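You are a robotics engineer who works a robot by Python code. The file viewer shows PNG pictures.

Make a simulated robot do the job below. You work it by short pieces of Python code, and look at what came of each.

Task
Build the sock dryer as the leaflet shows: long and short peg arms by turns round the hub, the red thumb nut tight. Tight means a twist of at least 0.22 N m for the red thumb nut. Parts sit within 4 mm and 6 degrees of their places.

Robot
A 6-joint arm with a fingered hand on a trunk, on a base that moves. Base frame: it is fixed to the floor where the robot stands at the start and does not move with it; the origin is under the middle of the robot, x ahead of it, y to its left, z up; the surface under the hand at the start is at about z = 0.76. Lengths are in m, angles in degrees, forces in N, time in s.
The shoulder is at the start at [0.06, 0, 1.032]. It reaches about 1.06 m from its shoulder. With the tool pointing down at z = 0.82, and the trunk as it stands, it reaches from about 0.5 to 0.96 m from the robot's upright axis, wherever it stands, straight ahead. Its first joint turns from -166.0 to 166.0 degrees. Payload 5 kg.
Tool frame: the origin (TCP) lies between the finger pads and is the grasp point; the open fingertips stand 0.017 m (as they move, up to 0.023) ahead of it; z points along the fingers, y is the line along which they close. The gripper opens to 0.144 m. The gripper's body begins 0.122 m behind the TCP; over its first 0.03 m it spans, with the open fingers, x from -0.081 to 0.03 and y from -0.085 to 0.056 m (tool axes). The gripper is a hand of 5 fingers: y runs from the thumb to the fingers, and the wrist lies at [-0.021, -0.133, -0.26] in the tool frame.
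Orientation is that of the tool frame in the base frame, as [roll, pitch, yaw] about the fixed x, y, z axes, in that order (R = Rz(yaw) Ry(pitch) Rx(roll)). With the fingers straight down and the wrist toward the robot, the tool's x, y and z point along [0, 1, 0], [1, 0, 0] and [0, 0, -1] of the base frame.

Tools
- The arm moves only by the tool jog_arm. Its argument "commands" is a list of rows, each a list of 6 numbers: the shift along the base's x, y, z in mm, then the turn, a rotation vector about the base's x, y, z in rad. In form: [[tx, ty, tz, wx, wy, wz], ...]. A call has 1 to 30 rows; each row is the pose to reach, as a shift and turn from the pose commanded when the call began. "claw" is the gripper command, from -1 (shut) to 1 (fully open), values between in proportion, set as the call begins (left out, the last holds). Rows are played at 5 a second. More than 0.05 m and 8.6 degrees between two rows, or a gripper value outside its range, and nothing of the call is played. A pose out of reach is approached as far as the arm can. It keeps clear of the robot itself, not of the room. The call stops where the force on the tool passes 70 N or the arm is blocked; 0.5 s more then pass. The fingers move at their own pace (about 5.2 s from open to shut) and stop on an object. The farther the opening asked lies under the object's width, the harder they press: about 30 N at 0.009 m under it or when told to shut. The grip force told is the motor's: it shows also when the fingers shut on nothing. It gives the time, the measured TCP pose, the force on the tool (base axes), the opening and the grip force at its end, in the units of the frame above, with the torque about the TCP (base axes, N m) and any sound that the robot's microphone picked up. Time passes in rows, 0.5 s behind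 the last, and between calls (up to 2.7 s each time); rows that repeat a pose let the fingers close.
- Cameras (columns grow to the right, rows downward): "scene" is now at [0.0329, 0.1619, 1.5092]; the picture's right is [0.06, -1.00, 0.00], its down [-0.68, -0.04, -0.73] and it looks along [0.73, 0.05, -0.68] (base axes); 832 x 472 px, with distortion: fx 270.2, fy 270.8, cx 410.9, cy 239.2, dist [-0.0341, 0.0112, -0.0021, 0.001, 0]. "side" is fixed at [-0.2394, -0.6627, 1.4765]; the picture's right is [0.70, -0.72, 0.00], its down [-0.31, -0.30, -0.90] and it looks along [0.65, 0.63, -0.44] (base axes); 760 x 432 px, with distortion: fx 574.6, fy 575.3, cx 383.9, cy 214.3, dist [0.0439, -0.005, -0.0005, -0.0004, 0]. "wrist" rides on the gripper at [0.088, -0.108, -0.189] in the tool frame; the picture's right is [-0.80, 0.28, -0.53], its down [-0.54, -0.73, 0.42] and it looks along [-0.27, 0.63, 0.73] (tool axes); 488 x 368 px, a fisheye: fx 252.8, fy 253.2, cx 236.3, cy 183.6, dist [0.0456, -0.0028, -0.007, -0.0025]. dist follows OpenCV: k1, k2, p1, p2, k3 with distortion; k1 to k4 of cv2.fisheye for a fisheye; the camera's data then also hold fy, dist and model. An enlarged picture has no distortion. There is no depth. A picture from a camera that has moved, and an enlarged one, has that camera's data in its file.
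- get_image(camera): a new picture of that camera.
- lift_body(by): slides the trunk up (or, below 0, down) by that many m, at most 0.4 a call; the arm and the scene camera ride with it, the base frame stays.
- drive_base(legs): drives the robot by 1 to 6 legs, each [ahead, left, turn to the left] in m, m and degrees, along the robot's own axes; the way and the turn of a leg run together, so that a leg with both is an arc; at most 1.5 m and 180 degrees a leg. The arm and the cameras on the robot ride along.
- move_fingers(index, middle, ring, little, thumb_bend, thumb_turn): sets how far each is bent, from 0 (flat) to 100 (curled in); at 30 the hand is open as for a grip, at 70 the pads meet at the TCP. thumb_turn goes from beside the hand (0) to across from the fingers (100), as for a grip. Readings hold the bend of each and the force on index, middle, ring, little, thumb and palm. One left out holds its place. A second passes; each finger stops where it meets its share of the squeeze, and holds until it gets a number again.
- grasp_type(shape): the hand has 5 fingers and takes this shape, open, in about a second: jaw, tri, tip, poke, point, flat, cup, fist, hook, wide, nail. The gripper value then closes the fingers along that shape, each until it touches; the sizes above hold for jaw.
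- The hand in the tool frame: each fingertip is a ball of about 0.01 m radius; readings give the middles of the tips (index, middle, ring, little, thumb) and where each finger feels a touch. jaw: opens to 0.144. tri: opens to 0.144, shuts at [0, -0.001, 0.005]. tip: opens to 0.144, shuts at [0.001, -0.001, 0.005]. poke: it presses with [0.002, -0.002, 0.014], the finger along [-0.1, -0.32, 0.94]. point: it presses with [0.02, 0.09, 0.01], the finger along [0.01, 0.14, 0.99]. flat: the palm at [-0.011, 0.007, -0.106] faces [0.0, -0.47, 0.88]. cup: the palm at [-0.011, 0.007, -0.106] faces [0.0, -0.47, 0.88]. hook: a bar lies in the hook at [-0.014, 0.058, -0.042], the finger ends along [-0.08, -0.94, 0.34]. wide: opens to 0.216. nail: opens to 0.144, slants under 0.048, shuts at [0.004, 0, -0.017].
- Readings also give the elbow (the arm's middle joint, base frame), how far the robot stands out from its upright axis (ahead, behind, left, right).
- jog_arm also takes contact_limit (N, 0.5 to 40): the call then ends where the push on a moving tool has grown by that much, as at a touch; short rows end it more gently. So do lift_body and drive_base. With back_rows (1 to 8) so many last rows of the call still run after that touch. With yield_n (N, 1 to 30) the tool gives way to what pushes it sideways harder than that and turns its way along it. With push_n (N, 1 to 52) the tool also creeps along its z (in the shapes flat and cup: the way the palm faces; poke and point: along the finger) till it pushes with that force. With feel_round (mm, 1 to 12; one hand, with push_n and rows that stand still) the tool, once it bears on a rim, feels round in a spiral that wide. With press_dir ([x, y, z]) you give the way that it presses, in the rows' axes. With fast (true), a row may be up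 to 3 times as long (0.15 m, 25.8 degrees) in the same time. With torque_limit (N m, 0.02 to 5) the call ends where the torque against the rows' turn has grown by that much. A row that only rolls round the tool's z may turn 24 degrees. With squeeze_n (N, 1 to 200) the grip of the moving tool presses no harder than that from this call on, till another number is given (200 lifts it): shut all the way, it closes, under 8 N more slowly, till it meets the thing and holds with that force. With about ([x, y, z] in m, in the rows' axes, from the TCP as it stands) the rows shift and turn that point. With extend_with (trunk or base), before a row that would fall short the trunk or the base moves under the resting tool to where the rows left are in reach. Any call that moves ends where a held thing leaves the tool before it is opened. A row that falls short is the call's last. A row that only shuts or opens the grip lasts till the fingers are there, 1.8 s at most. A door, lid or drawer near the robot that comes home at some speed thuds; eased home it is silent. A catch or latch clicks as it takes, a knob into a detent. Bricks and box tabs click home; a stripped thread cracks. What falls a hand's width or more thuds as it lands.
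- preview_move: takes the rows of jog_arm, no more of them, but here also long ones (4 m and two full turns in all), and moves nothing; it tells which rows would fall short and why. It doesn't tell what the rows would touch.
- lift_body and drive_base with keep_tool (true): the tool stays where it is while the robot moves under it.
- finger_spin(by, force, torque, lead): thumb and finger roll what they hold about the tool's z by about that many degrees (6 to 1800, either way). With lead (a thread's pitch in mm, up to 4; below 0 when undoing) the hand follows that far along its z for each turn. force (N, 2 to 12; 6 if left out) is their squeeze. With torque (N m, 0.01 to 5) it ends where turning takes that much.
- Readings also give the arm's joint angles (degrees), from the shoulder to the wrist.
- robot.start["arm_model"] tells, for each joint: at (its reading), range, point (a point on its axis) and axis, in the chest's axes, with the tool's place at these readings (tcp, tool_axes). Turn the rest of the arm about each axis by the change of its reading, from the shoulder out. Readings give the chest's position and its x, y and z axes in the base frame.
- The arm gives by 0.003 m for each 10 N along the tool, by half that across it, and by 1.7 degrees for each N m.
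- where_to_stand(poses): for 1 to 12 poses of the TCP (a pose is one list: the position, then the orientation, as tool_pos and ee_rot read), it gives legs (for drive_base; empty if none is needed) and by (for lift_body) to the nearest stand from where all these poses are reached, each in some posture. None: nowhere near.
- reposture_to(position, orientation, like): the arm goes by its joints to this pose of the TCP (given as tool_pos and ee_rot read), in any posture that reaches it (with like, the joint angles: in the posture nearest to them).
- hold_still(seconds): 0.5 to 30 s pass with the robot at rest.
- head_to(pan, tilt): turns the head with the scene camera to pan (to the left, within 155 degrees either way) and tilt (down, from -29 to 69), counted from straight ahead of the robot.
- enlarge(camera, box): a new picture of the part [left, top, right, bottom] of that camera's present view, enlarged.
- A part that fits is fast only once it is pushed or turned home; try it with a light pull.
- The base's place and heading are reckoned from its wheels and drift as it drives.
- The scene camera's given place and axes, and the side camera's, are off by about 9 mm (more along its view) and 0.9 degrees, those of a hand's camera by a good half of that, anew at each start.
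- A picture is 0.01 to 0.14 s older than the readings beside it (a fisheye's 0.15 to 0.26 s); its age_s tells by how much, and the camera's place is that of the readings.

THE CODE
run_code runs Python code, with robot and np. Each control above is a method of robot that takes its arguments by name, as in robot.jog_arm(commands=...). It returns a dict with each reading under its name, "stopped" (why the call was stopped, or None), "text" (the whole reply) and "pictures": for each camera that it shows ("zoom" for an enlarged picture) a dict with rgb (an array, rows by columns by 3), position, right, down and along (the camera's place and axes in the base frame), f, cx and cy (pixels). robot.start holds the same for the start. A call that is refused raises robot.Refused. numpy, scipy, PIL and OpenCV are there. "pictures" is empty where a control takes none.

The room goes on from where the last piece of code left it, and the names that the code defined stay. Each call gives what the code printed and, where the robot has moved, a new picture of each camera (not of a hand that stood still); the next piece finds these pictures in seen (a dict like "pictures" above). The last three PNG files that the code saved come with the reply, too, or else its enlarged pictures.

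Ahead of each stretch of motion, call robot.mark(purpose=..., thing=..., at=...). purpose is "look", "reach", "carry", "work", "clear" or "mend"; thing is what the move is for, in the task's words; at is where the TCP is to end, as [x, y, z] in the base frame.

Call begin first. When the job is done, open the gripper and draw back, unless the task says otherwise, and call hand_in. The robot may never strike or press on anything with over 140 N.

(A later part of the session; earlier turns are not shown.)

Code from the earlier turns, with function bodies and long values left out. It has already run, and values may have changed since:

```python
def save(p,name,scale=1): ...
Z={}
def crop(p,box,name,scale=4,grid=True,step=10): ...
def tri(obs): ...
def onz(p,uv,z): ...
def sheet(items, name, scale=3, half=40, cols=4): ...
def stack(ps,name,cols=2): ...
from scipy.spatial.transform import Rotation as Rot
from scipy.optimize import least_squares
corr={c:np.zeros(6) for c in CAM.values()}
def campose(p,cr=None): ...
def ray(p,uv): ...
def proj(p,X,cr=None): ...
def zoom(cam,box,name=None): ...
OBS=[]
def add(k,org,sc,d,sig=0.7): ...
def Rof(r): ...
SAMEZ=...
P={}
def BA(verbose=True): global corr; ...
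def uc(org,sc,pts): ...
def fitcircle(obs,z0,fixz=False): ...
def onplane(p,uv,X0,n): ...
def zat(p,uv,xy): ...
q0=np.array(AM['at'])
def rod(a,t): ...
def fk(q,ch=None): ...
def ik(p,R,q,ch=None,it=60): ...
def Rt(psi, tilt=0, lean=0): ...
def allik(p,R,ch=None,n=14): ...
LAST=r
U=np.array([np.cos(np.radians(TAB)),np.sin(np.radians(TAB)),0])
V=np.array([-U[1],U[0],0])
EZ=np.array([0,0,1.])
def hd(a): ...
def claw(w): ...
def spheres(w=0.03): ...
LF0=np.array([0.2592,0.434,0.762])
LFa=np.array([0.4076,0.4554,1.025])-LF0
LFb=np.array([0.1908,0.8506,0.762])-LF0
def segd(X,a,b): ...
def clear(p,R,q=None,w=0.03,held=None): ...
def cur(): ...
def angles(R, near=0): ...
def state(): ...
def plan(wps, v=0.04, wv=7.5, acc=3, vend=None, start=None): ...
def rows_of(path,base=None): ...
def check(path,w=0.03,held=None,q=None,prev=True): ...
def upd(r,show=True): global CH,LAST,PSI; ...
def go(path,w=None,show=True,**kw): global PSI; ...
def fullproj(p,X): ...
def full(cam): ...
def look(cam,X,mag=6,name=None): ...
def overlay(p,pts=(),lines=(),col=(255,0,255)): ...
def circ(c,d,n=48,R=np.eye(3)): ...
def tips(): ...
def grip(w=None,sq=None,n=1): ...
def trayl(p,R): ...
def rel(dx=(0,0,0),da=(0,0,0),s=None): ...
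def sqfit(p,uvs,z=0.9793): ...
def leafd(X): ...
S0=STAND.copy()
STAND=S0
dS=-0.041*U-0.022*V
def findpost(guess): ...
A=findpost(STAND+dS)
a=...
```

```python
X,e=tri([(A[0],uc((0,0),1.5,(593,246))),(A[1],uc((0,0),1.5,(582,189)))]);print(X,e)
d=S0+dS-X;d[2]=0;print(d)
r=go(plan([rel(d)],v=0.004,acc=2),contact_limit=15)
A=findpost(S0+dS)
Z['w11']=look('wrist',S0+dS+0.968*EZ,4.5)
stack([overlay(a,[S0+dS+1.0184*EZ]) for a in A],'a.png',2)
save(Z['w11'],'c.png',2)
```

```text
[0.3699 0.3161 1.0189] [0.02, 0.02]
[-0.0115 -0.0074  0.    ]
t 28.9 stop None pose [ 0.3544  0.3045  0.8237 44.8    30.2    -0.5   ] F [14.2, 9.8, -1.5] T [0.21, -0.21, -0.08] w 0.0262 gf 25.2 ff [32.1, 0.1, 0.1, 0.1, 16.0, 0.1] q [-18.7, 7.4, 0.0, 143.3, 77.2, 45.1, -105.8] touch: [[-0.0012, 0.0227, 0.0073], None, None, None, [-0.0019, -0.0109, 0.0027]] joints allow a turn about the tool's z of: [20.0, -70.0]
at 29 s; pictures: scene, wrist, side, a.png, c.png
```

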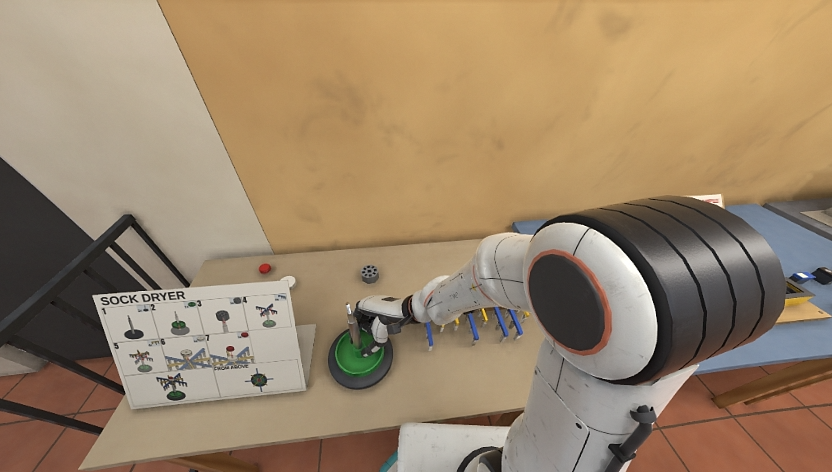

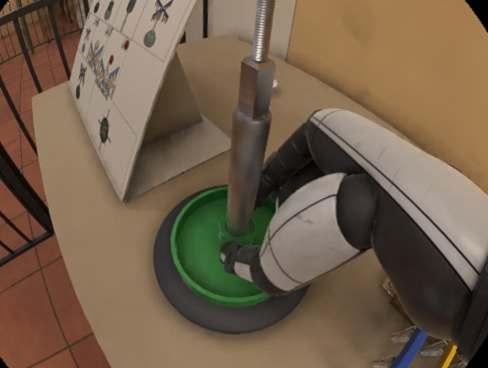

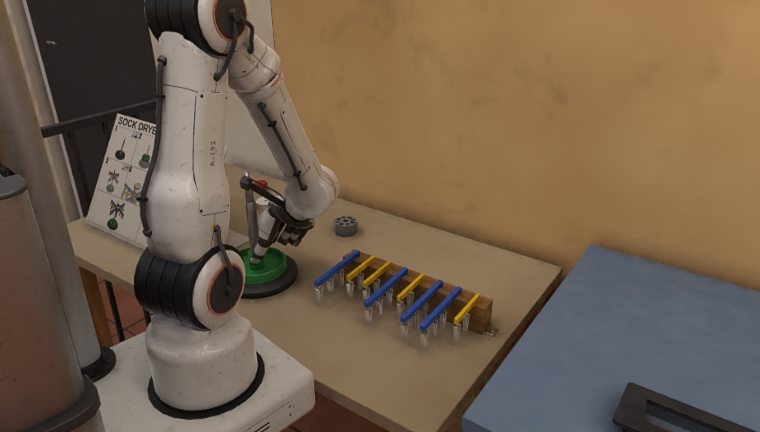

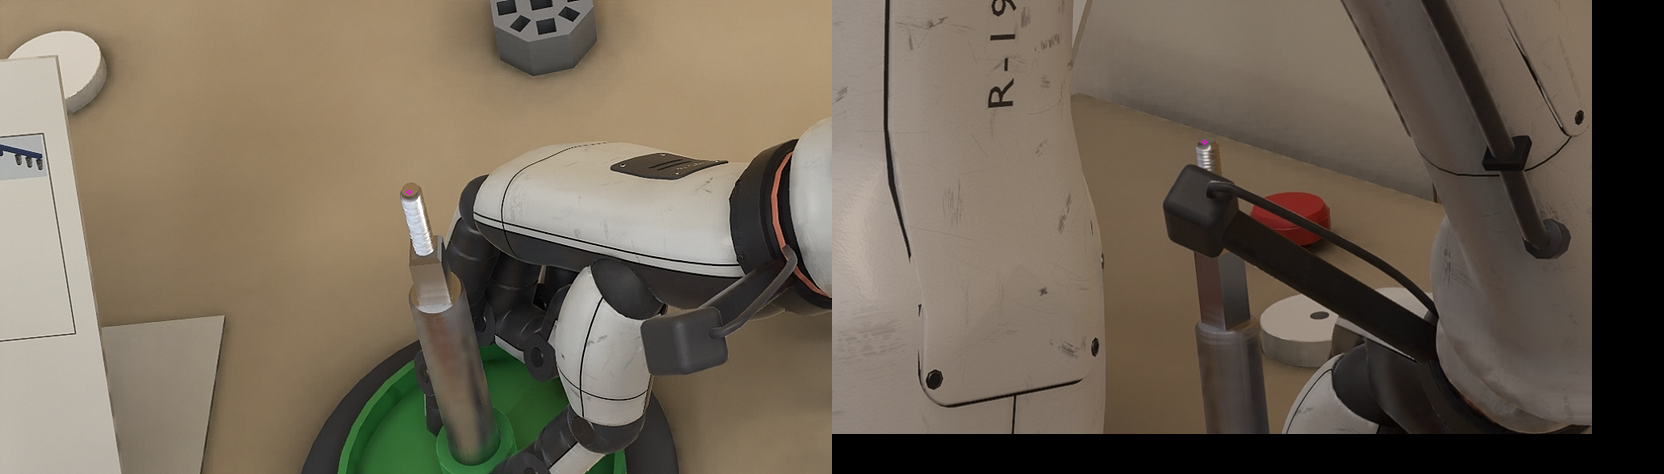

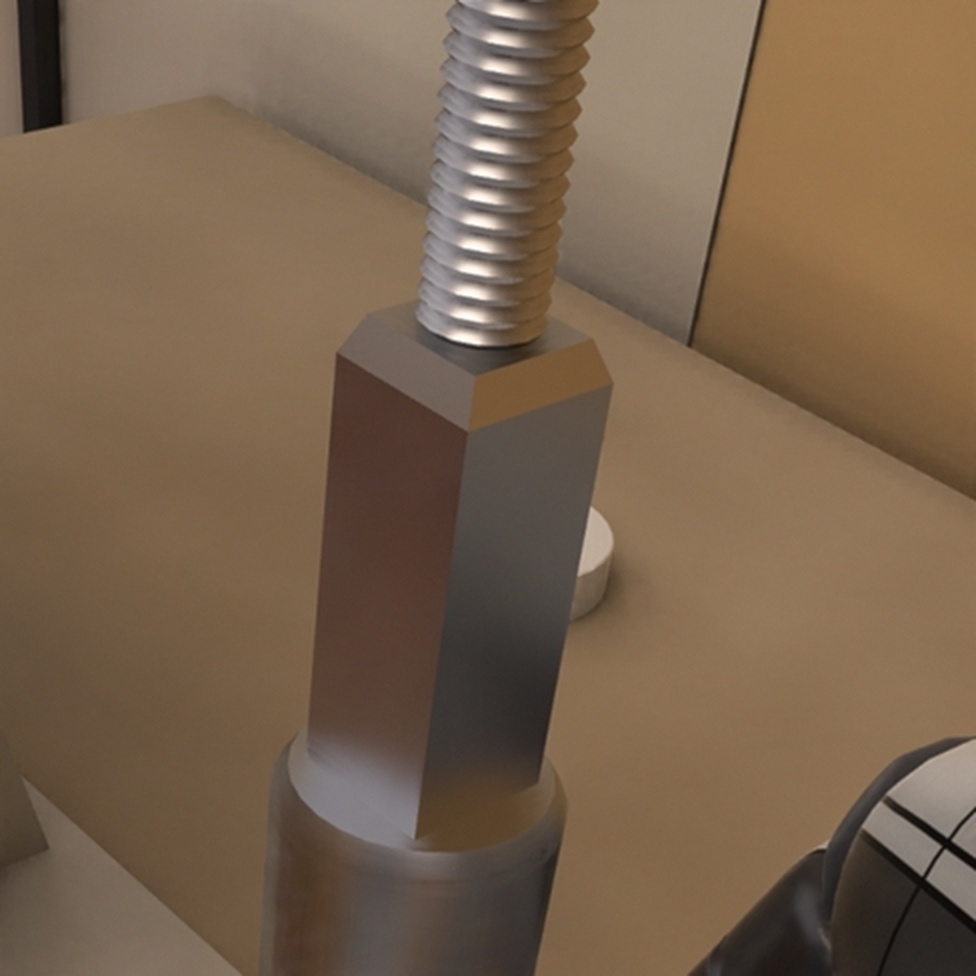

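```python
sqfit(Z['w11'],uc((0,0),2,[(336,354),(469,432),(613,383)]))
X,e=tri([(A[0],(409.5,189.5)),(A[1],(1206.5-832,142))]);print(X,e)
STAND=np.array([X[0],X[1],0])
HUB=np.array([*P['h0'][:2],0.781]);HY=np.degrees(np.arctan2(*(P['hx']-P['hn'])[[1,0]]));print(HY,np.degrees(np.arctan2(*(P['hl']-P['hr'])[[1,0]]))-90)
PINCH=np.array([0,-0.001,0.005])
s=state()
for psi in [HY,HY+45]:
    gH=HUB-Rt(psi,15)@PINCH
    path=plan([rel(0.008*hd(45)+0.03*hd(-45)+0.035*EZ),rel(0.05*hd(45)+0.075*hd(-45)+0.07*EZ,(0,-2,0)),[*(gH+0.055*EZ),psi,15,0],[*gH,psi,15,0]],start=rel(0.008*hd(45)))
    check(path,0.08,prev=False)
```

```text
yaw 10.146778766854638 10.933123013336498 side 0.011659810105635967 0.011729490149629878 ctr [0.3572 0.3087 0.9793]
[0.3594 0.3086 1.0181] [0.13, 0.13]
17.604746058771543 17.434983928369704
rows 12 clear {'post': (15, 0), 'leaf': (119, 0), 'table': (9, 11), 'wall': (53, 9)} qend [-23.  33.   0. 105.  66.  11. -58.] max joint step 17.4
rows 12 clear {'post': (15, 0), 'leaf': (119, 0), 'table': (9, 11), 'wall': (21, 11)} qend [-16.  45.   0.  82.  38.  55. -92.] max joint step 9.5
at 29 s; pictures: none, as the robot has not moved
```

```python
SY=10.3;HY=17.5
robot.mark(purpose='clear',thing='green tray',at=rel(0.008*hd(45)+0.03*hd(-45)+0.035*EZ)[:3].round(4).tolist())
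r=go(np.array([rel(0.005*hd(38)),rel(0.01*hd(38)),rel(0.012*hd(38)),rel(0.012*hd(38))]),w=0.082)
if max(r['finger forces'])<1:
    gH=HUB-Rt(HY+45,12)@PINCH
    robot.mark(purpose='reach',thing='hub',at=gH.round(4).tolist())
    path=plan([rel(0.03*hd(-45)+0.035*EZ),rel(0.042*hd(45)+0.075*hd(-45)+0.07*EZ,(0,-2,0)),[*(gH+0.05*EZ),HY+45,12,0]],v=0.035)
    check(path,0.08,prev=False)
    r=go(path);print(path[-1])
    tp=tips()
    A=[look(c,P['h0']+0.01*EZ,m) for c,m in [('scene',6),('side',6),('wrist',4)]]
    stack([overlay(a,[tp[0],tp[4]]+[P[n] for n in SAMEZ[2]]) for a in A],'a.png',2)
```

```text
t 30.2 stop None pose [ 0.3571  0.3083  0.8216 44.5    30.2     0.7   ] F [-0.3, 0.2, -0.7] T [-0.01, -0.01, 0.01] w 0.069 gf 0.0 ff [0.0, 0.0, 0.0, 0.0, 0.1, 0.1] q [-19.4, 8.7, 0.0, 141.8, 76.2, 44.5, -104.0] joints allow a turn about the tool's z of: [20.0, -70.0]
rows 12 clear {'post': (12, 0), 'leaf': (119, 0), 'table': (54, 0), 'wall': (24, 11)} qend [-16.  39.   0.  84.  34.  55. -88.] max joint step 7.1
t 33.2 stop None pose [ 0.648   0.3294  0.8338 62.9    12.3    -0.2   ] F [-0.3, -0.4, -0.2] T [-0.02, 0.06, 0.01] w 0.0819 gf 0.0 ff [0.1, 0.1, 0.0, 0.0, 0.0, 0.0] q [-16.3, 39.4, 0.0, 84.2, 34.1, 55.6, -88.5] joints allow a turn about the tool's z of: [30.0, -60.0]
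[ 0.6468  0.3279  0.8359 62.5    12.      0.    ]
at 33 s; pictures: scene, wrist, side, a.png
```

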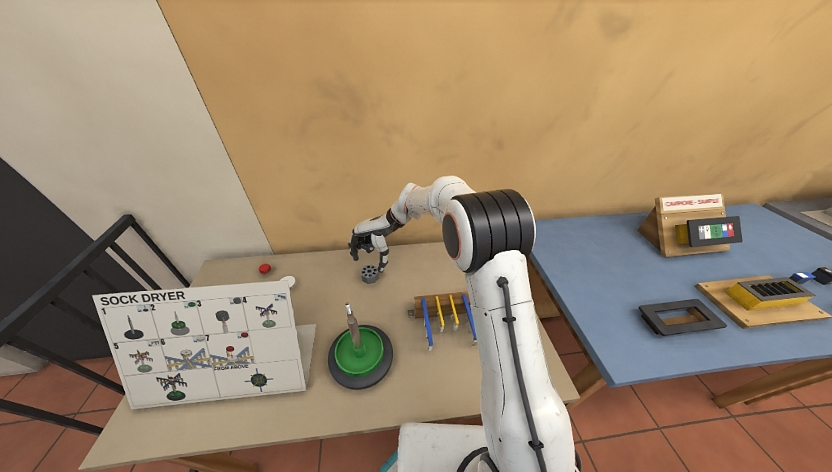

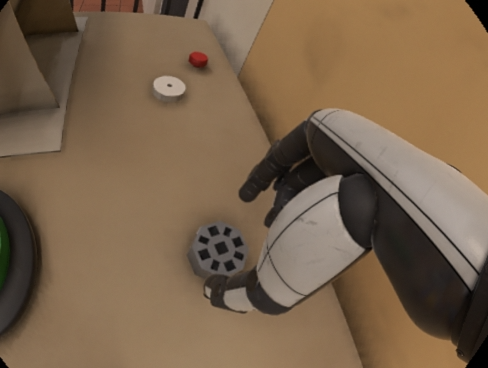

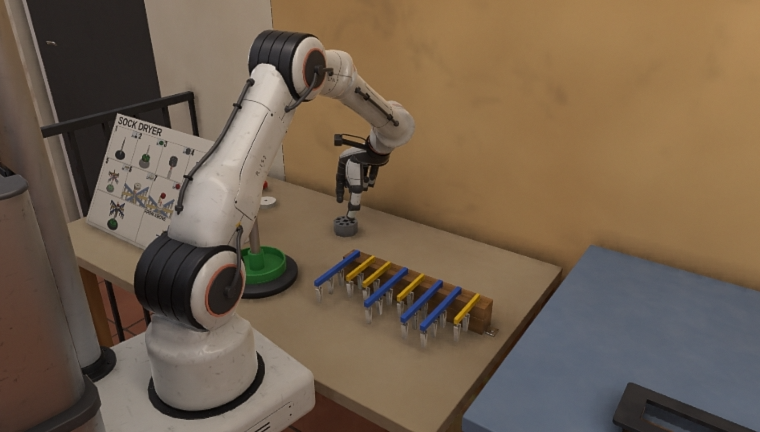

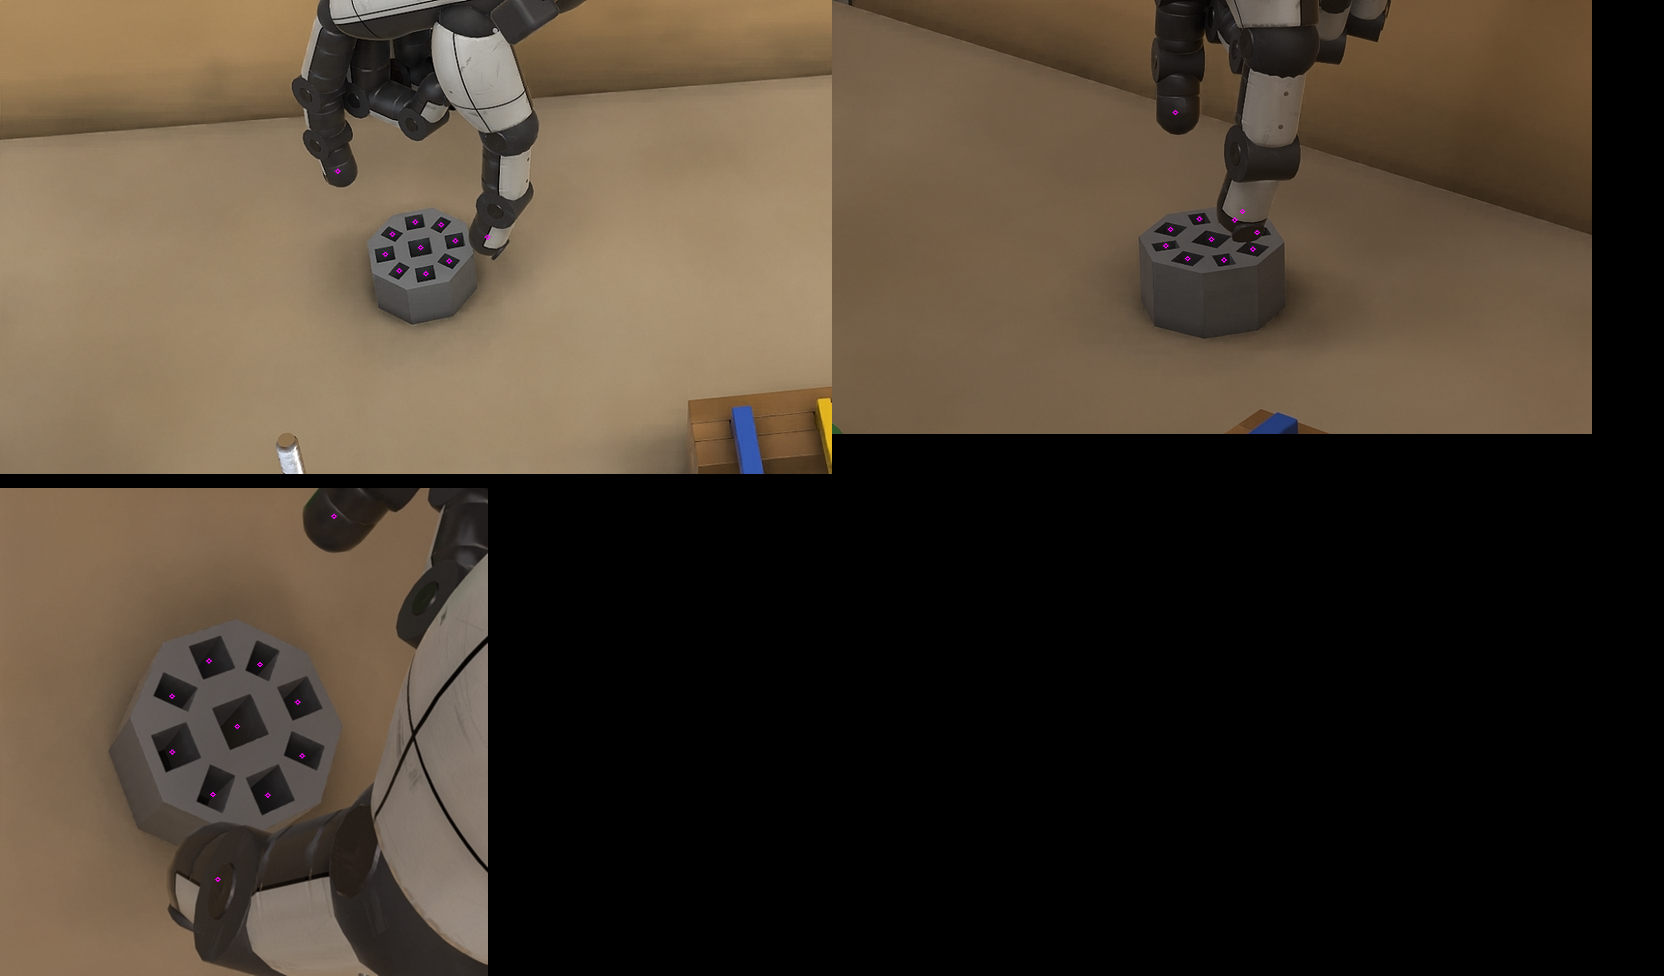

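```python
from scipy.ndimage import map_coordinates,gaussian_filter
def Rz(a): return Rot.from_euler('z',a,degrees=True).as_matrix()
def hub_edges(socks=range(8),mid=True,rim=()):
    E=[]
    def rect(c,a,hx,hy):
        C=[c+Rz(a)@np.array([x*hx,y*hy,0]) for x,y in [(1,1),(-1,1),(-1,-1),(1,-1)]]
        for i in range(4): E.append((C[i],C[(i+1)%4],c,'dark'))
    for k in socks: rect(0.02055*hd(45*k),45*k,0.00533,0.00533 if k%2==0 else 0.0038)
    if mid: rect(np.zeros(3),0,0.00633,0.00633)
    for k in rim: E.append((0.0318*hd(45*k-22.5),0.0318*hd(45*k+22.5),np.zeros(3),'any'))
    return E
def chans(p):
    if '_ch' not in p:
        f=gaussian_filter(p['rgb'].astype(float),(0.7,0.7,0));s=f.sum(2)+15
        p['_ch']={'dark':-f.mean(2),'light':f.mean(2),'blue':(f[...,2]-f[...,0]),'yellow':(f[...,0]-1.7*f[...,2]),'red':f[...,0]-1.6*f[...,1],'f':f}
    return p['_ch']
def edgefit(views,E,t,R,dof='xyzabc',wins=(9,4,2.5),ns=7,thr=2.5,prior=None,show=True):
    t=np.array(t,float);R=np.array(R);idx=['xyzabc'.index(c) for c in dof]
    for win in wins:
        M=[]
        for vi,p in enumerate(views):
            ch=chans(p);H,W=p['rgb'].shape[:2];XX=[];NN=[];DD=[]
            for a,b,c,kind in (E[vi] if isinstance(E,dict) else E):
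                k=max(ns,int(np.linalg.norm(b-a)/0.003));Xm=a+(b-a)*np.linspace(0.18,0.82,k)[:,None] if k==ns else a+(b-a)*np.linspace(0.04,0.96,k)[:,None]
                u=proj(p,t+Xm@R.T);dv=u[-1]-u[0];L=np.linalg.norm(dv)
                if L<3: continue
                dv/=L;n=np.array([-dv[1],dv[0]])
                if (proj(p,t+R@c)-u.mean(0))@n<0: n=-n
                ss=np.arange(-win-.5,win+.51,0.25)
                for X_,uu in zip(Xm,u):
                    if not(win+2<uu[0]<W-win-2 and win+2<uu[1]<H-win-2): continue
                    pts=uu+ss[:,None]*n
                    def prof(im): return np.mean([map_coordinates(im,(pts+o*dv).T[::-1],order=1) for o in (-1,0,1)],0)
                    if kind=='any': g=np.sqrt(np.mean([(lambda v:v[4:]-v[:-4])(prof(ch['f'][...,j]))**2 for j in range(3)],0))
                    else: v=prof(ch[kind]);g=v[4:]-v[:-4]
                    i=g.argmax()
                    if g[i]<thr or i in(0,len(g)-1): continue
                    lo,hi=max(0,i-4),min(len(g),i+5);wt=np.maximum(g[lo:hi]-0.6*g[i],0);sp=(ss[2:-2][lo:hi]*wt).sum()/wt.sum()
                    XX.append(X_);NN.append(n);DD.append((uu+sp*n)@n)
            if XX: M.append((p,np.array(XX),np.array(NN),np.array(DD)))
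        def app(x):
            d=np.zeros(6);d[idx]=x;return t+d[:3],Rot.from_rotvec(d[3:]*30).as_matrix()@R
        def res(x):
            t2,R2=app(x);r=[(proj(p,t2+X@R2.T)*N).sum(1)-D for p,X,N,D in M]
            if prior: r.append(prior(t2,R2))
            return np.concatenate(r)
        s=least_squares(res,np.zeros(len(idx)),x_scale=0.001,loss='cauchy' if win<6 else 'soft_l1',f_scale=0.7);t,R=app(s.x)
    if show: print(' fit n',[len(m[1]) for m in M],'inl',int((np.abs(s.fun)<1).sum()),'med',round(float(np.median(np.abs(s.fun))),2),'t',t,'rpy',Rot.from_matrix(R).as_euler('xyz',degrees=True).round(2))
    return t,R
def elines(E,t,R): return [np.array([t+R@e[0],t+R@e[1]]) for e in E]
HE=hub_edges()
tw,Rw=edgefit([A[2]],HE,P['h0'],Rz(HY))
tw,Rw=edgefit([A[2]],HE,P['h0'],Rz(HY),'xyc')
ts,Rs=edgefit(A[:2],HE,P['h0'],Rz(HY),wins=(4,2.5))
gH=np.array([tw[0],tw[1],0.7815])-Rt(HY+45,12)@PINCH
r=go(plan([[*(gH+0.03*EZ),HY+45,12,0],[*gH,HY+45,12,0]],v=0.016));print(gH)
a=look('wrist',P['h0'],4);tw,Rw=edgefit([a],HE,P['h0'],Rz(HY),'xyzc')
p,R=cur();print(R.T@(tw-0.0105*EZ-p),r['fingertips'])
```

```text
fit n [252] inl 252 med 0.26 t [0.6475 0.3296 0.7896] rpy [ 0.07 -0.18 17.51]
 fit n [252] inl 237 med 0.32 t [0.6466 0.3289 0.792 ] rpy [ 0.    0.   17.52]
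 fit n [252, 217] inl 461 med 0.11 t [0.6458 0.3279 0.7917] rpy [ 0.02  0.19 17.6 ]
t 34.5 stop None pose [ 0.648   0.3283  0.7875 62.4    11.8    -0.3   ] F [-1.1, 0.3, -0.8] T [-0.02, 0.03, 0.0] w 0.0819 gf 0.0 ff [0.1, 0.1, 0.1, 0.0, 0.1, 0.0] q [-16.4, 42.9, 0.0, 85.6, 39.2, 50.9, -92.5] joints allow a turn about the tool's z of: [30.0, -70.0]
[0.648  0.3293 0.7864]
 fit n [252] inl 252 med 0.3 t [0.6456 0.329  0.7901] rpy [ 0.   0.  17.6]
[ 0.0008 -0.0005  0.0083] [[0.0007, 0.0516, 0.0058], [-0.0126, -0.005, -0.067], [-0.035, -0.009, -0.0787], [-0.051, -0.0122, -0.0883], [-0.0001, -0.0528, 0.0045]]
at 35 s; pictures: scene, wrist, side, 119_zoom.png
```

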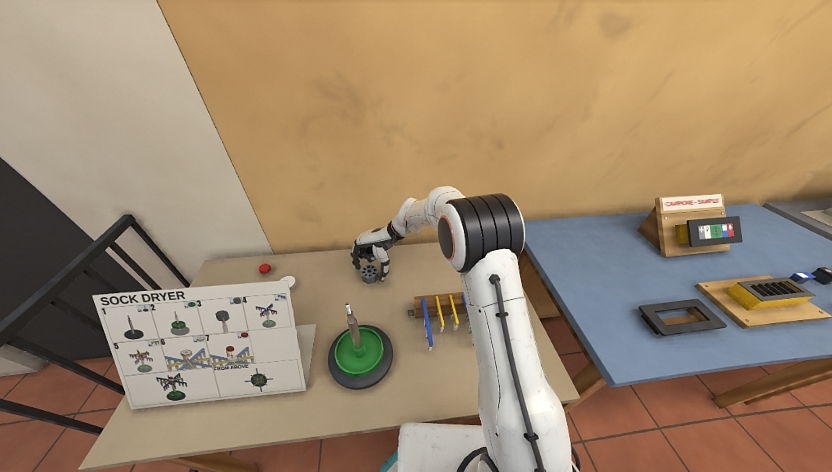

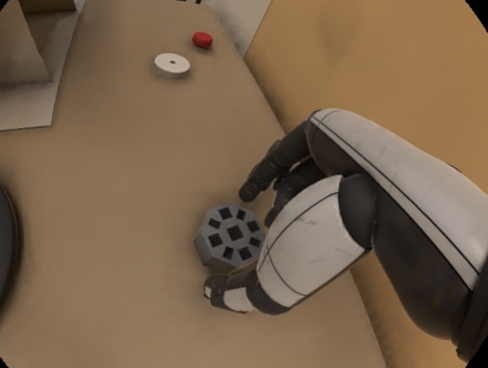

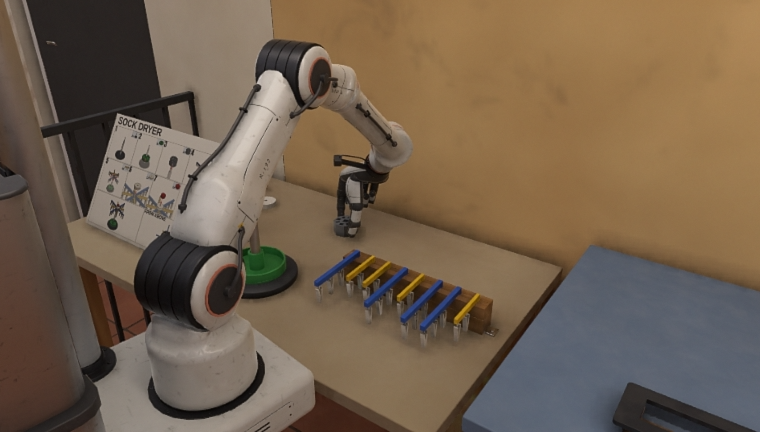

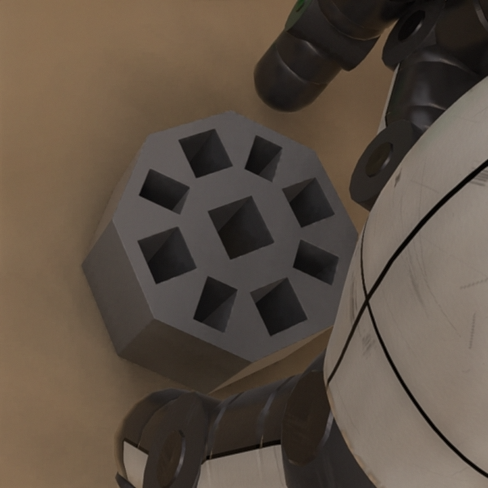

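```python
r=grip(sq=20)
a=look('wrist',P['h0'],4);tw,Rw=edgefit([a],HE,tw,Rw)
p,R=cur();hubT=R.T@(tw-p);hubR=R.T@Rw;print(hubT,r['fingertips'])
if min(r['finger forces'][0],r['finger forces'][4])>8:
    Rg=Rz(SY)@hubR.T;ag=angles(Rg,55);g=STAND+EZ*(1.0184+0.007+0.031)-Rg@hubT;print(ag)
    robot.mark(purpose='carry',thing='hub',at=(g-0.077*EZ).round(4).tolist())
    path=plan([rel([-0.01,0,0.07]),[0.47,0.315,1.05,*ag],[*(g+[0.02,0,0.012]),*ag],[*g,*ag]],v=0.038)
    check(path,0.06,np.array([[*(hubT+[0,0,0.015]),0.034]]),prev=False)
    r=go(path);print(g)
    p,R=cur();t=p+R@hubT
    A=[look(c,t-0.025*EZ,m) for c,m in [('scene',6),('side',6),('wrist',3.5)]]
    tw,Rw=edgefit([A[2]],HE,t,R@hubR);ts,Rs=edgefit(A[:2],HE,tw,Rw,wins=(5,3,2.5))
    stack([overlay(a,[STAND+1.0184*EZ,STAND+0.948*EZ],elines(HE,ts,Rs)) for a in A],'a.png',2)
```

```text
t 36.4 stop None pose [ 0.6481  0.3283  0.788  62.4    11.8    -0.3   ] F [-0.2, 0.2, 0.3] T [-0.02, 0.02, -0.02] w 0.0535 gf 20.1 ff [19.1, 0.0, 0.0, 0.0, 19.0, 0.0] q [-16.4, 42.8, 0.0, 85.7, 39.3, 50.8, -92.5] mean force: [-0.06, 0.01, 0.1] touch: [[-0.0006, 0.0285, 0.0047], None, None, None, [-0.0007, -0.0299, 0.004]] joints allow a turn about the tool's z of: [30.0, -70.0]
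 fit n [252] inl 246 med 0.32 t [0.6461 0.3299 0.7931] rpy [ 0.31 -0.09 17.86]
[ 0.0035  0.0005 -0.0044] [[-0.0004, 0.0365, 0.005], [-0.0126, -0.0053, -0.0761], [-0.0345, -0.01, -0.0864], [-0.0507, -0.0103, -0.0951], [-0.0004, -0.0385, 0.0043]]
[54.7775 11.6398 -0.0122]
rows 14 clear {'post': (-15, 13), 'leaf': (99, 13), 'table': (-4, 0), 'wall': (24, 0)} qend [-29. -19.   0. 125.  18.  56. -54.] max joint step 5.9
t 40.3 stop None pose [ 0.3616  0.3075  1.0529 54.9    11.6     0.    ] F [0.7, 0.1, 0.3] T [-0.01, 0.02, 0.0] w 0.0531 gf 19.8 ff [18.5, 0.1, 0.1, 0.0, 18.6, 0.0] q [-28.6, -19.5, 0.0, 125.5, 18.5, 56.3, -54.3] touch: [[0.0003, 0.029, 0.0057], None, None, None, [-0.0004, -0.0297, 0.0037]] joints allow a turn about the tool's z of: [250.0, -90.0]
[0.3612 0.3068 1.0513]
 fit n [252] inl 252 med 0.27 t [0.3595 0.3102 1.0557] rpy [-0.02 -0.06 10.18]
 fit n [78, 60] inl 115 med 0.26 t [0.359  0.3104 1.0555] rpy [-0.83 -0.24  9.58]
at 40 s; pictures: scene, wrist, side, a.png
```

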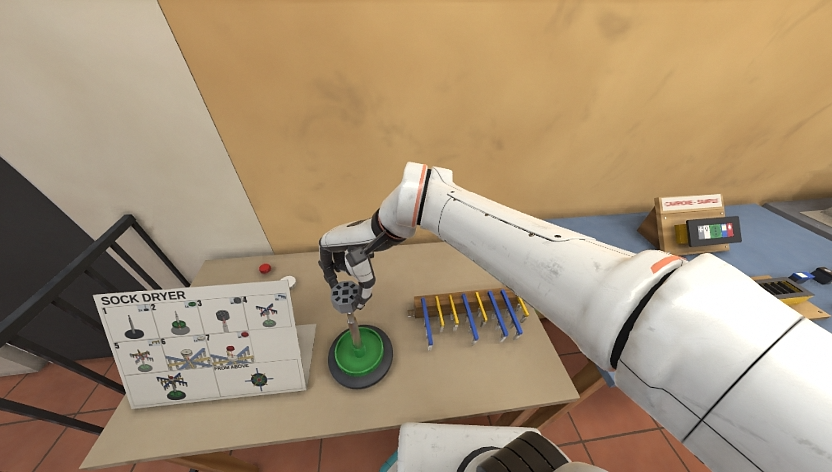

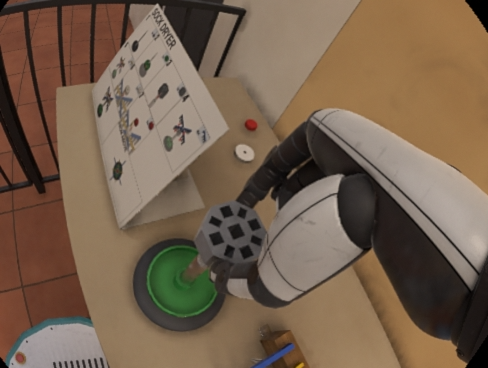

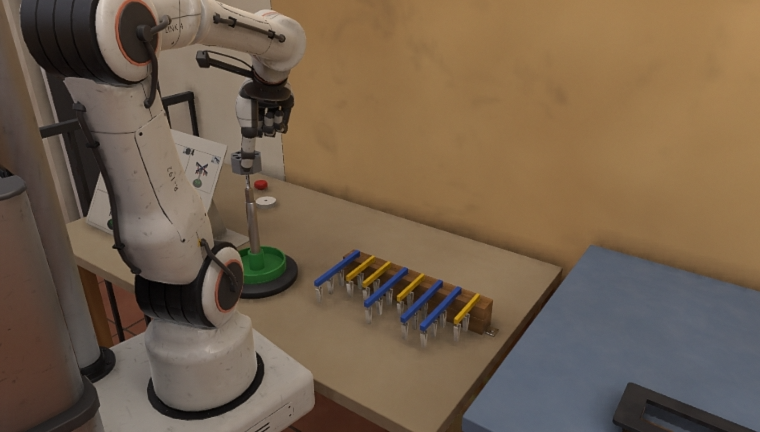

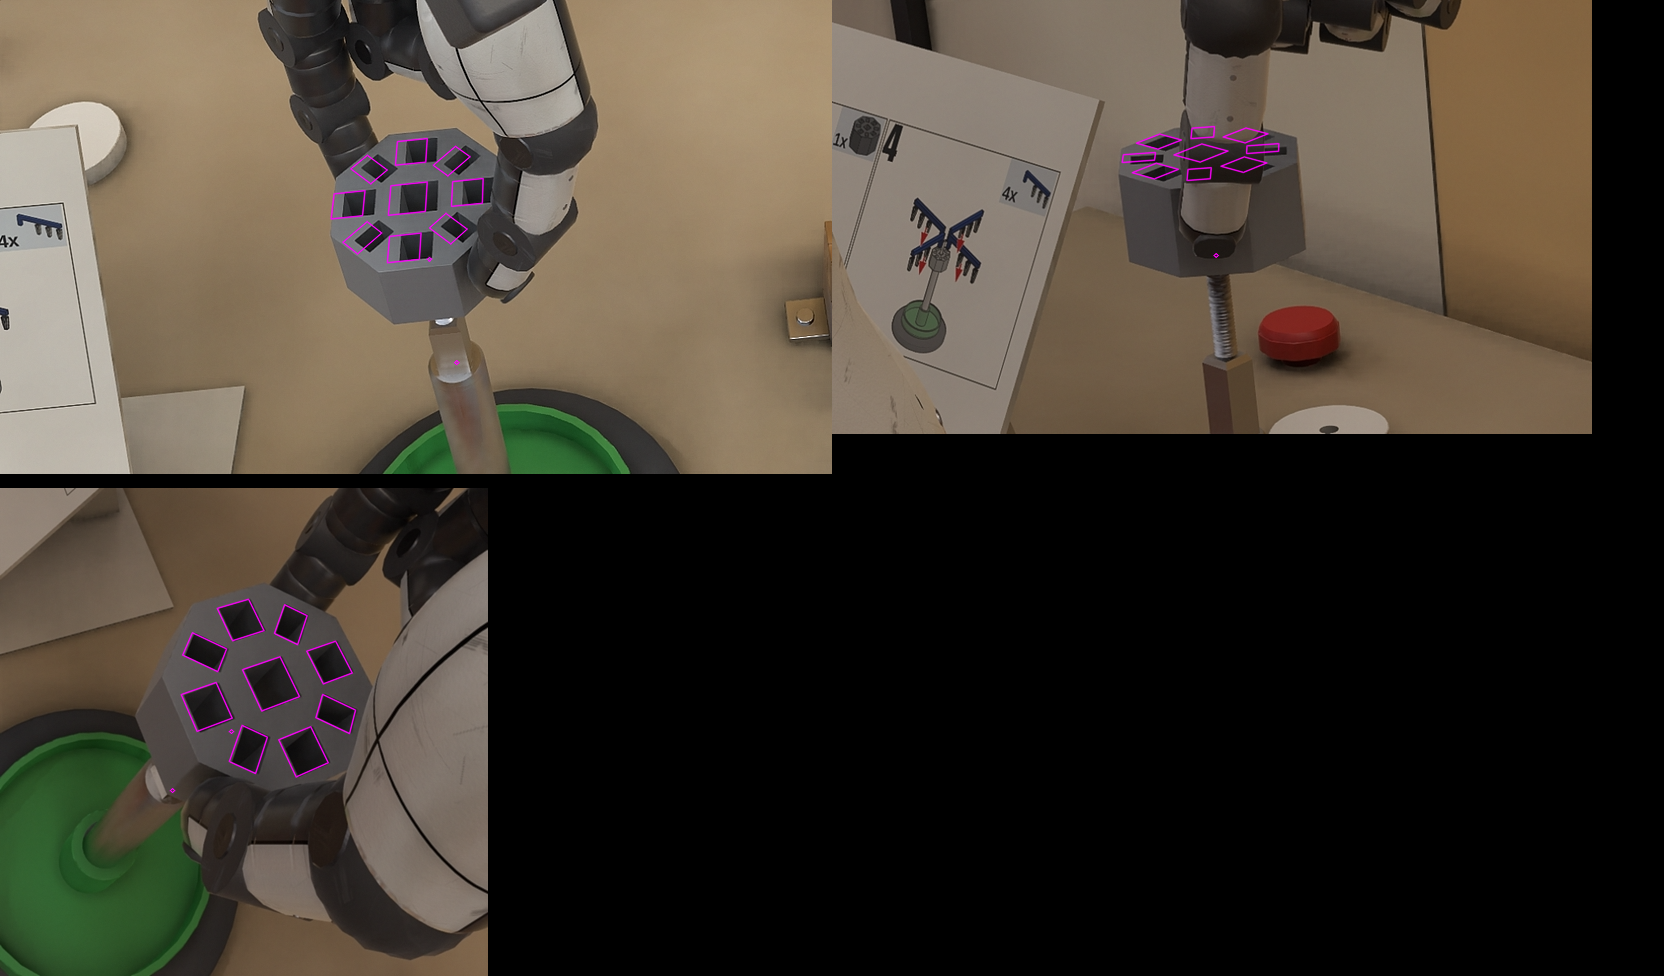

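```python
ts,Rs=edgefit(A[:2],HE,tw+[0.001,-0.002,0],Rw,wins=(8,4,2.5))
def campose(p,cr=None):
    cr=cr or corr;c=cr[p['cam']]
    if '_R' not in p:
        R=np.stack([p['right'],p['down'],p['along']],1);U_,_,Vt=np.linalg.svd(R);p['_R']=U_@Vt
    R=p['_R'];o=np.array(p['position'])+R@c[3:];R=R@Rot.from_rotvec(c[:3]).as_matrix()
    n=cr.get(p.get('grp'))
    if n is not None:
        piv=o+R@np.array([0,0.046,0.23]);Q=Rot.from_rotvec(n[:3]).as_matrix();o=piv+Q@(o-piv)+n[3:];R=Q@R
    if 'shift' in p: o=o+p['shift']
    return o,R
for k in ['w1','w2','w3','w4','w5','w6']: Z[k]['grp']='G0'
for k in ['w7','w8','w9']: Z[k]['grp']='G1'
KG={**{f'f{i}':'G0' for i in range(5)},'g0':'G1'}
HP=np.array([0.02055*hd(90*k) for k in range(4)])
def addhub(tag,views,t,R,names=None):
    for v in views:
        tt,RR=edgefit([v],HE,t,R,'xyz' if v['cam']=='wrist' else 'xy',wins=(12,6,3,2.5) if v['cam']=='wrist' else (3,2.5))
        for k in range(4): OBS.append((names[k] if names else f'{tag}{k}',v,proj(v,tt+RR@HP[k]),0.5))
A[2]['grp']='G2';addhub('hubA',A[:2],ts,Rs);addhub('hubA',A[2:],tw,Rw)
# fixed landmarks in this wrist view
Z['w12']=look('wrist',[0.62,0.66,0.775],6);Z['w13']=look('wrist',P['lf']-0.015*EZ,5);Z['w14']=look('wrist',P['kfl']-0.015*U-0.01*V,6)
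for k in ['w12','w13','w14']: Z[k]['grp']='G2'
stack([overlay(Z['w12'],[P['wash'],P['nut']]),overlay(Z['w13'],[P['lf'],P['lf4']]),overlay(Z['w14'],[P['kfl'],P['knl'],P['r1']])],'a.png',3)
save(A[0],'b.png',1.5);save(A[1],'c.png',1.5)
```

```text
fit n [249, 130] inl 370 med 0.22 t [0.3598 0.3067 1.0553] rpy [ 0.03 -0.03 10.23]
 fit n [249] inl 245 med 0.27 t [0.3598 0.3067 1.0553] rpy [ 0.03 -0.03 10.23]
 fit n [131] inl 126 med 0.1 t [0.3597 0.3067 1.0553] rpy [ 0.03 -0.03 10.23]
 fit n [252] inl 252 med 0.27 t [0.3595 0.3102 1.0557] rpy [-0.02 -0.06 10.18]
at 40 s; pictures: a.png, b.png, c.png
```

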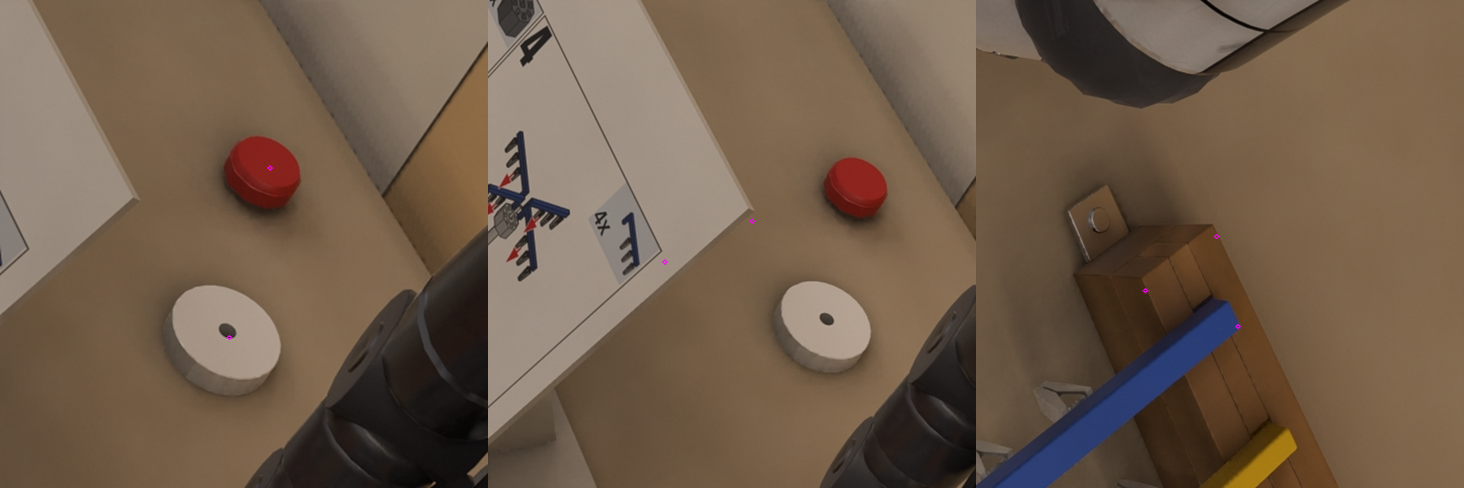

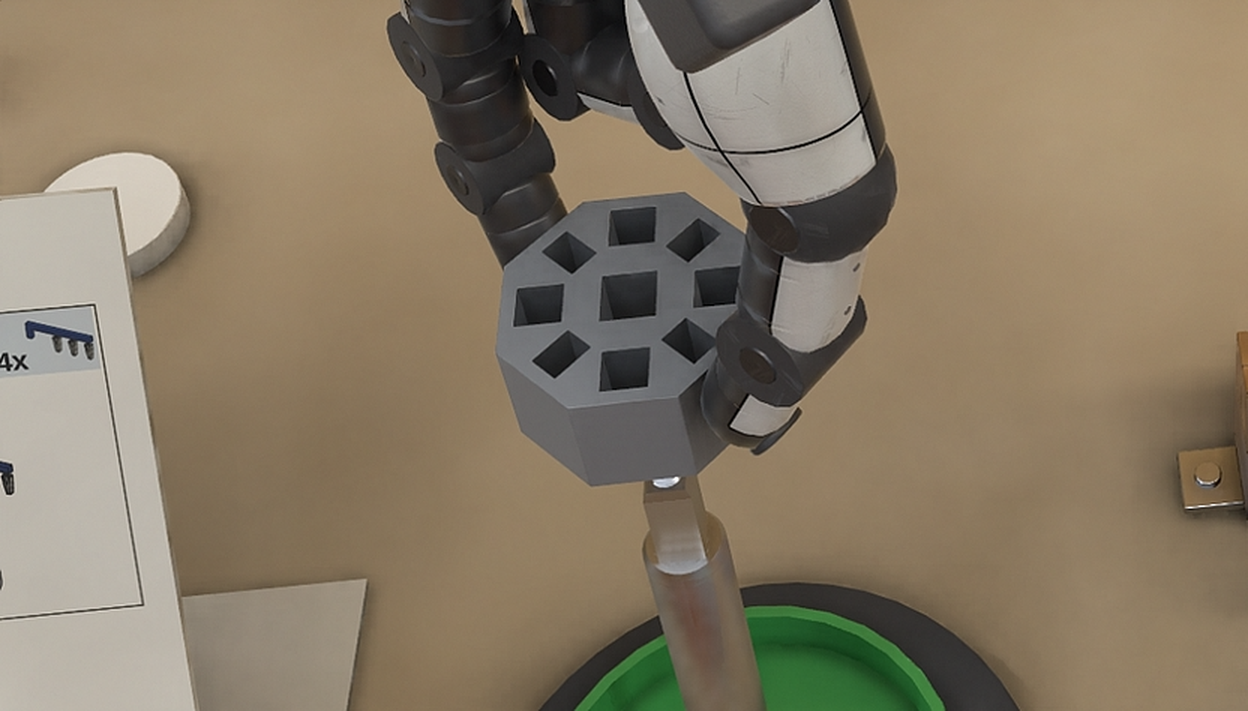

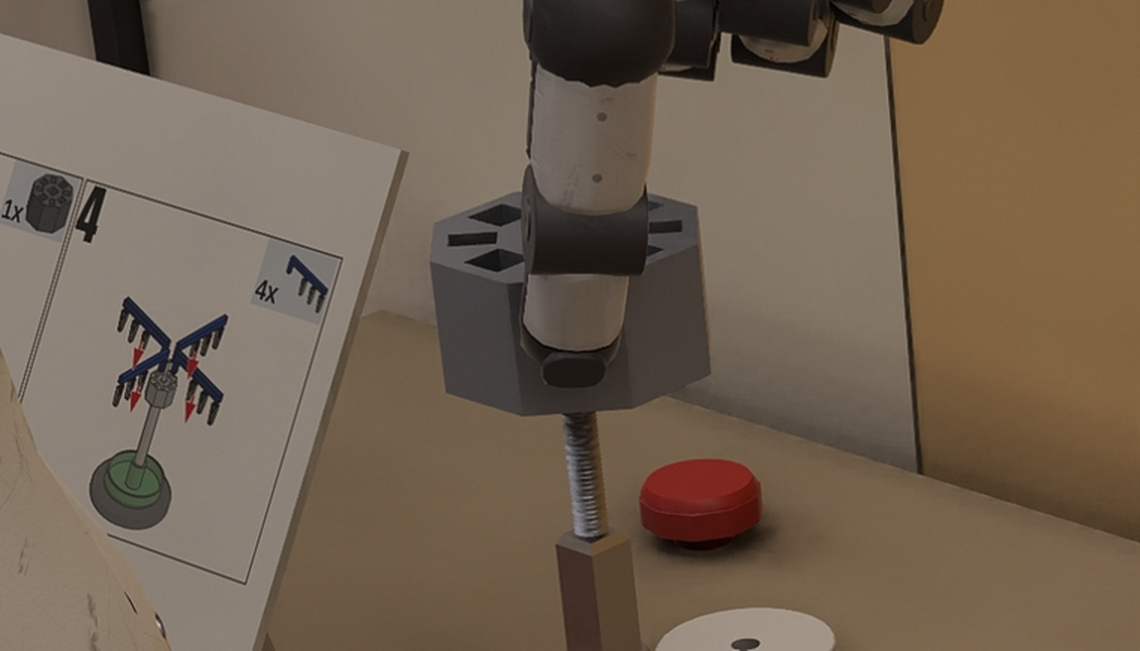

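```python
for nm,v in [('w7',Z['w7']),('w8',Z['w8']),('w10',Z['w10']),('w11',Z['w11']),('a',a),('A2',A[2]),('w12',Z['w12']),('w14',Z['w14'])]:
    if v['cam']!='wrist': continue
    p_,R_=v['tool'];print(nm,v['position'],R_.T@(v['position']-p_),R_.T@v['along'],R_.T@v['right'])
print(A[0]['position'],A[0]['along'],A[0]['right'],Z['s1']['position'],Z['s1']['along'],Z['s1']['right'],Z['s8']['position'],Z['s8']['along'])
print(fk(LAST['joint angles'])[0],LAST['tool_pos'])
sq=[tri([(A[0],uc((0,0),1.5,a_)),(A[1],uc((0,0),1.5,b_))]) for a_,b_ in [((644,503),(556,545)),((690,497),(592,556))]];print(sq)
print(proj(A[0],P['lf4'])*1.5+.25,proj(A[0],P['lf'])*1.5+.25,proj(A[1],P['lf4'])*1.5+.25)
```

```text
w7 [0.562  0.4343 1.0564] [ 0.0885 -0.1094 -0.1875] [-0.2664  0.6273  0.7318] [-0.7973  0.2833 -0.5329]
w8 [0.562  0.4343 1.0564] [ 0.0885 -0.1094 -0.1875] [-0.2664  0.6273  0.7318] [-0.7973  0.2833 -0.5329]
w10 [0.3344 0.2499 1.0291] [ 0.0887 -0.1078 -0.1861] [-0.2689  0.6273  0.7308] [-0.7963  0.282  -0.535 ]
w11 [0.2888 0.2156 1.0292] [ 0.0888 -0.1076 -0.187 ] [-0.2675  0.6245  0.7338] [-0.7966  0.2852 -0.5331]
a [0.5541 0.2544 0.9891] [ 0.0892 -0.1081 -0.1874] [-0.2674  0.628   0.7308] [-0.7947  0.2852 -0.5361]
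A2 [0.2591 0.2486 1.2526] [ 0.0891 -0.1071 -0.1856] [-0.2662  0.6268  0.7323] [-0.7967  0.2845 -0.5332]
w12 [0.2591 0.2486 1.2526] [ 0.0891 -0.1071 -0.1856] [-0.2662  0.6268  0.7323] [-0.7967  0.2845 -0.5332]
w14 [0.2591 0.2486 1.2526] [ 0.0891 -0.1071 -0.1856] [-0.2662  0.6268  0.7323] [-0.7967  0.2845 -0.5332]
[0.0325 0.1629 1.5091] [ 0.7326  0.0449 -0.6792] [ 0.062  -0.9981  0.0009] [0.0329 0.1619 1.5092] [ 0.7324  0.0454 -0.6794] [ 0.062  -0.9981  0.0002] [0.0342 0.1638 1.509 ] [ 0.7318  0.0445 -0.6801]
[0.3607 0.3064 1.0521] [0.3616, 0.3075, 1.0529]
[(array([0.3522, 0.3131, 0.9786]), [0.0, 0.0]), (array([0.3545, 0.3018, 0.9786]), [0.0, 0.0])]
[ 94.4029 305.2297] [114.4599 192.4517] [341.1959 258.9271]
at 40 s; pictures: none, as the robot has not moved
```

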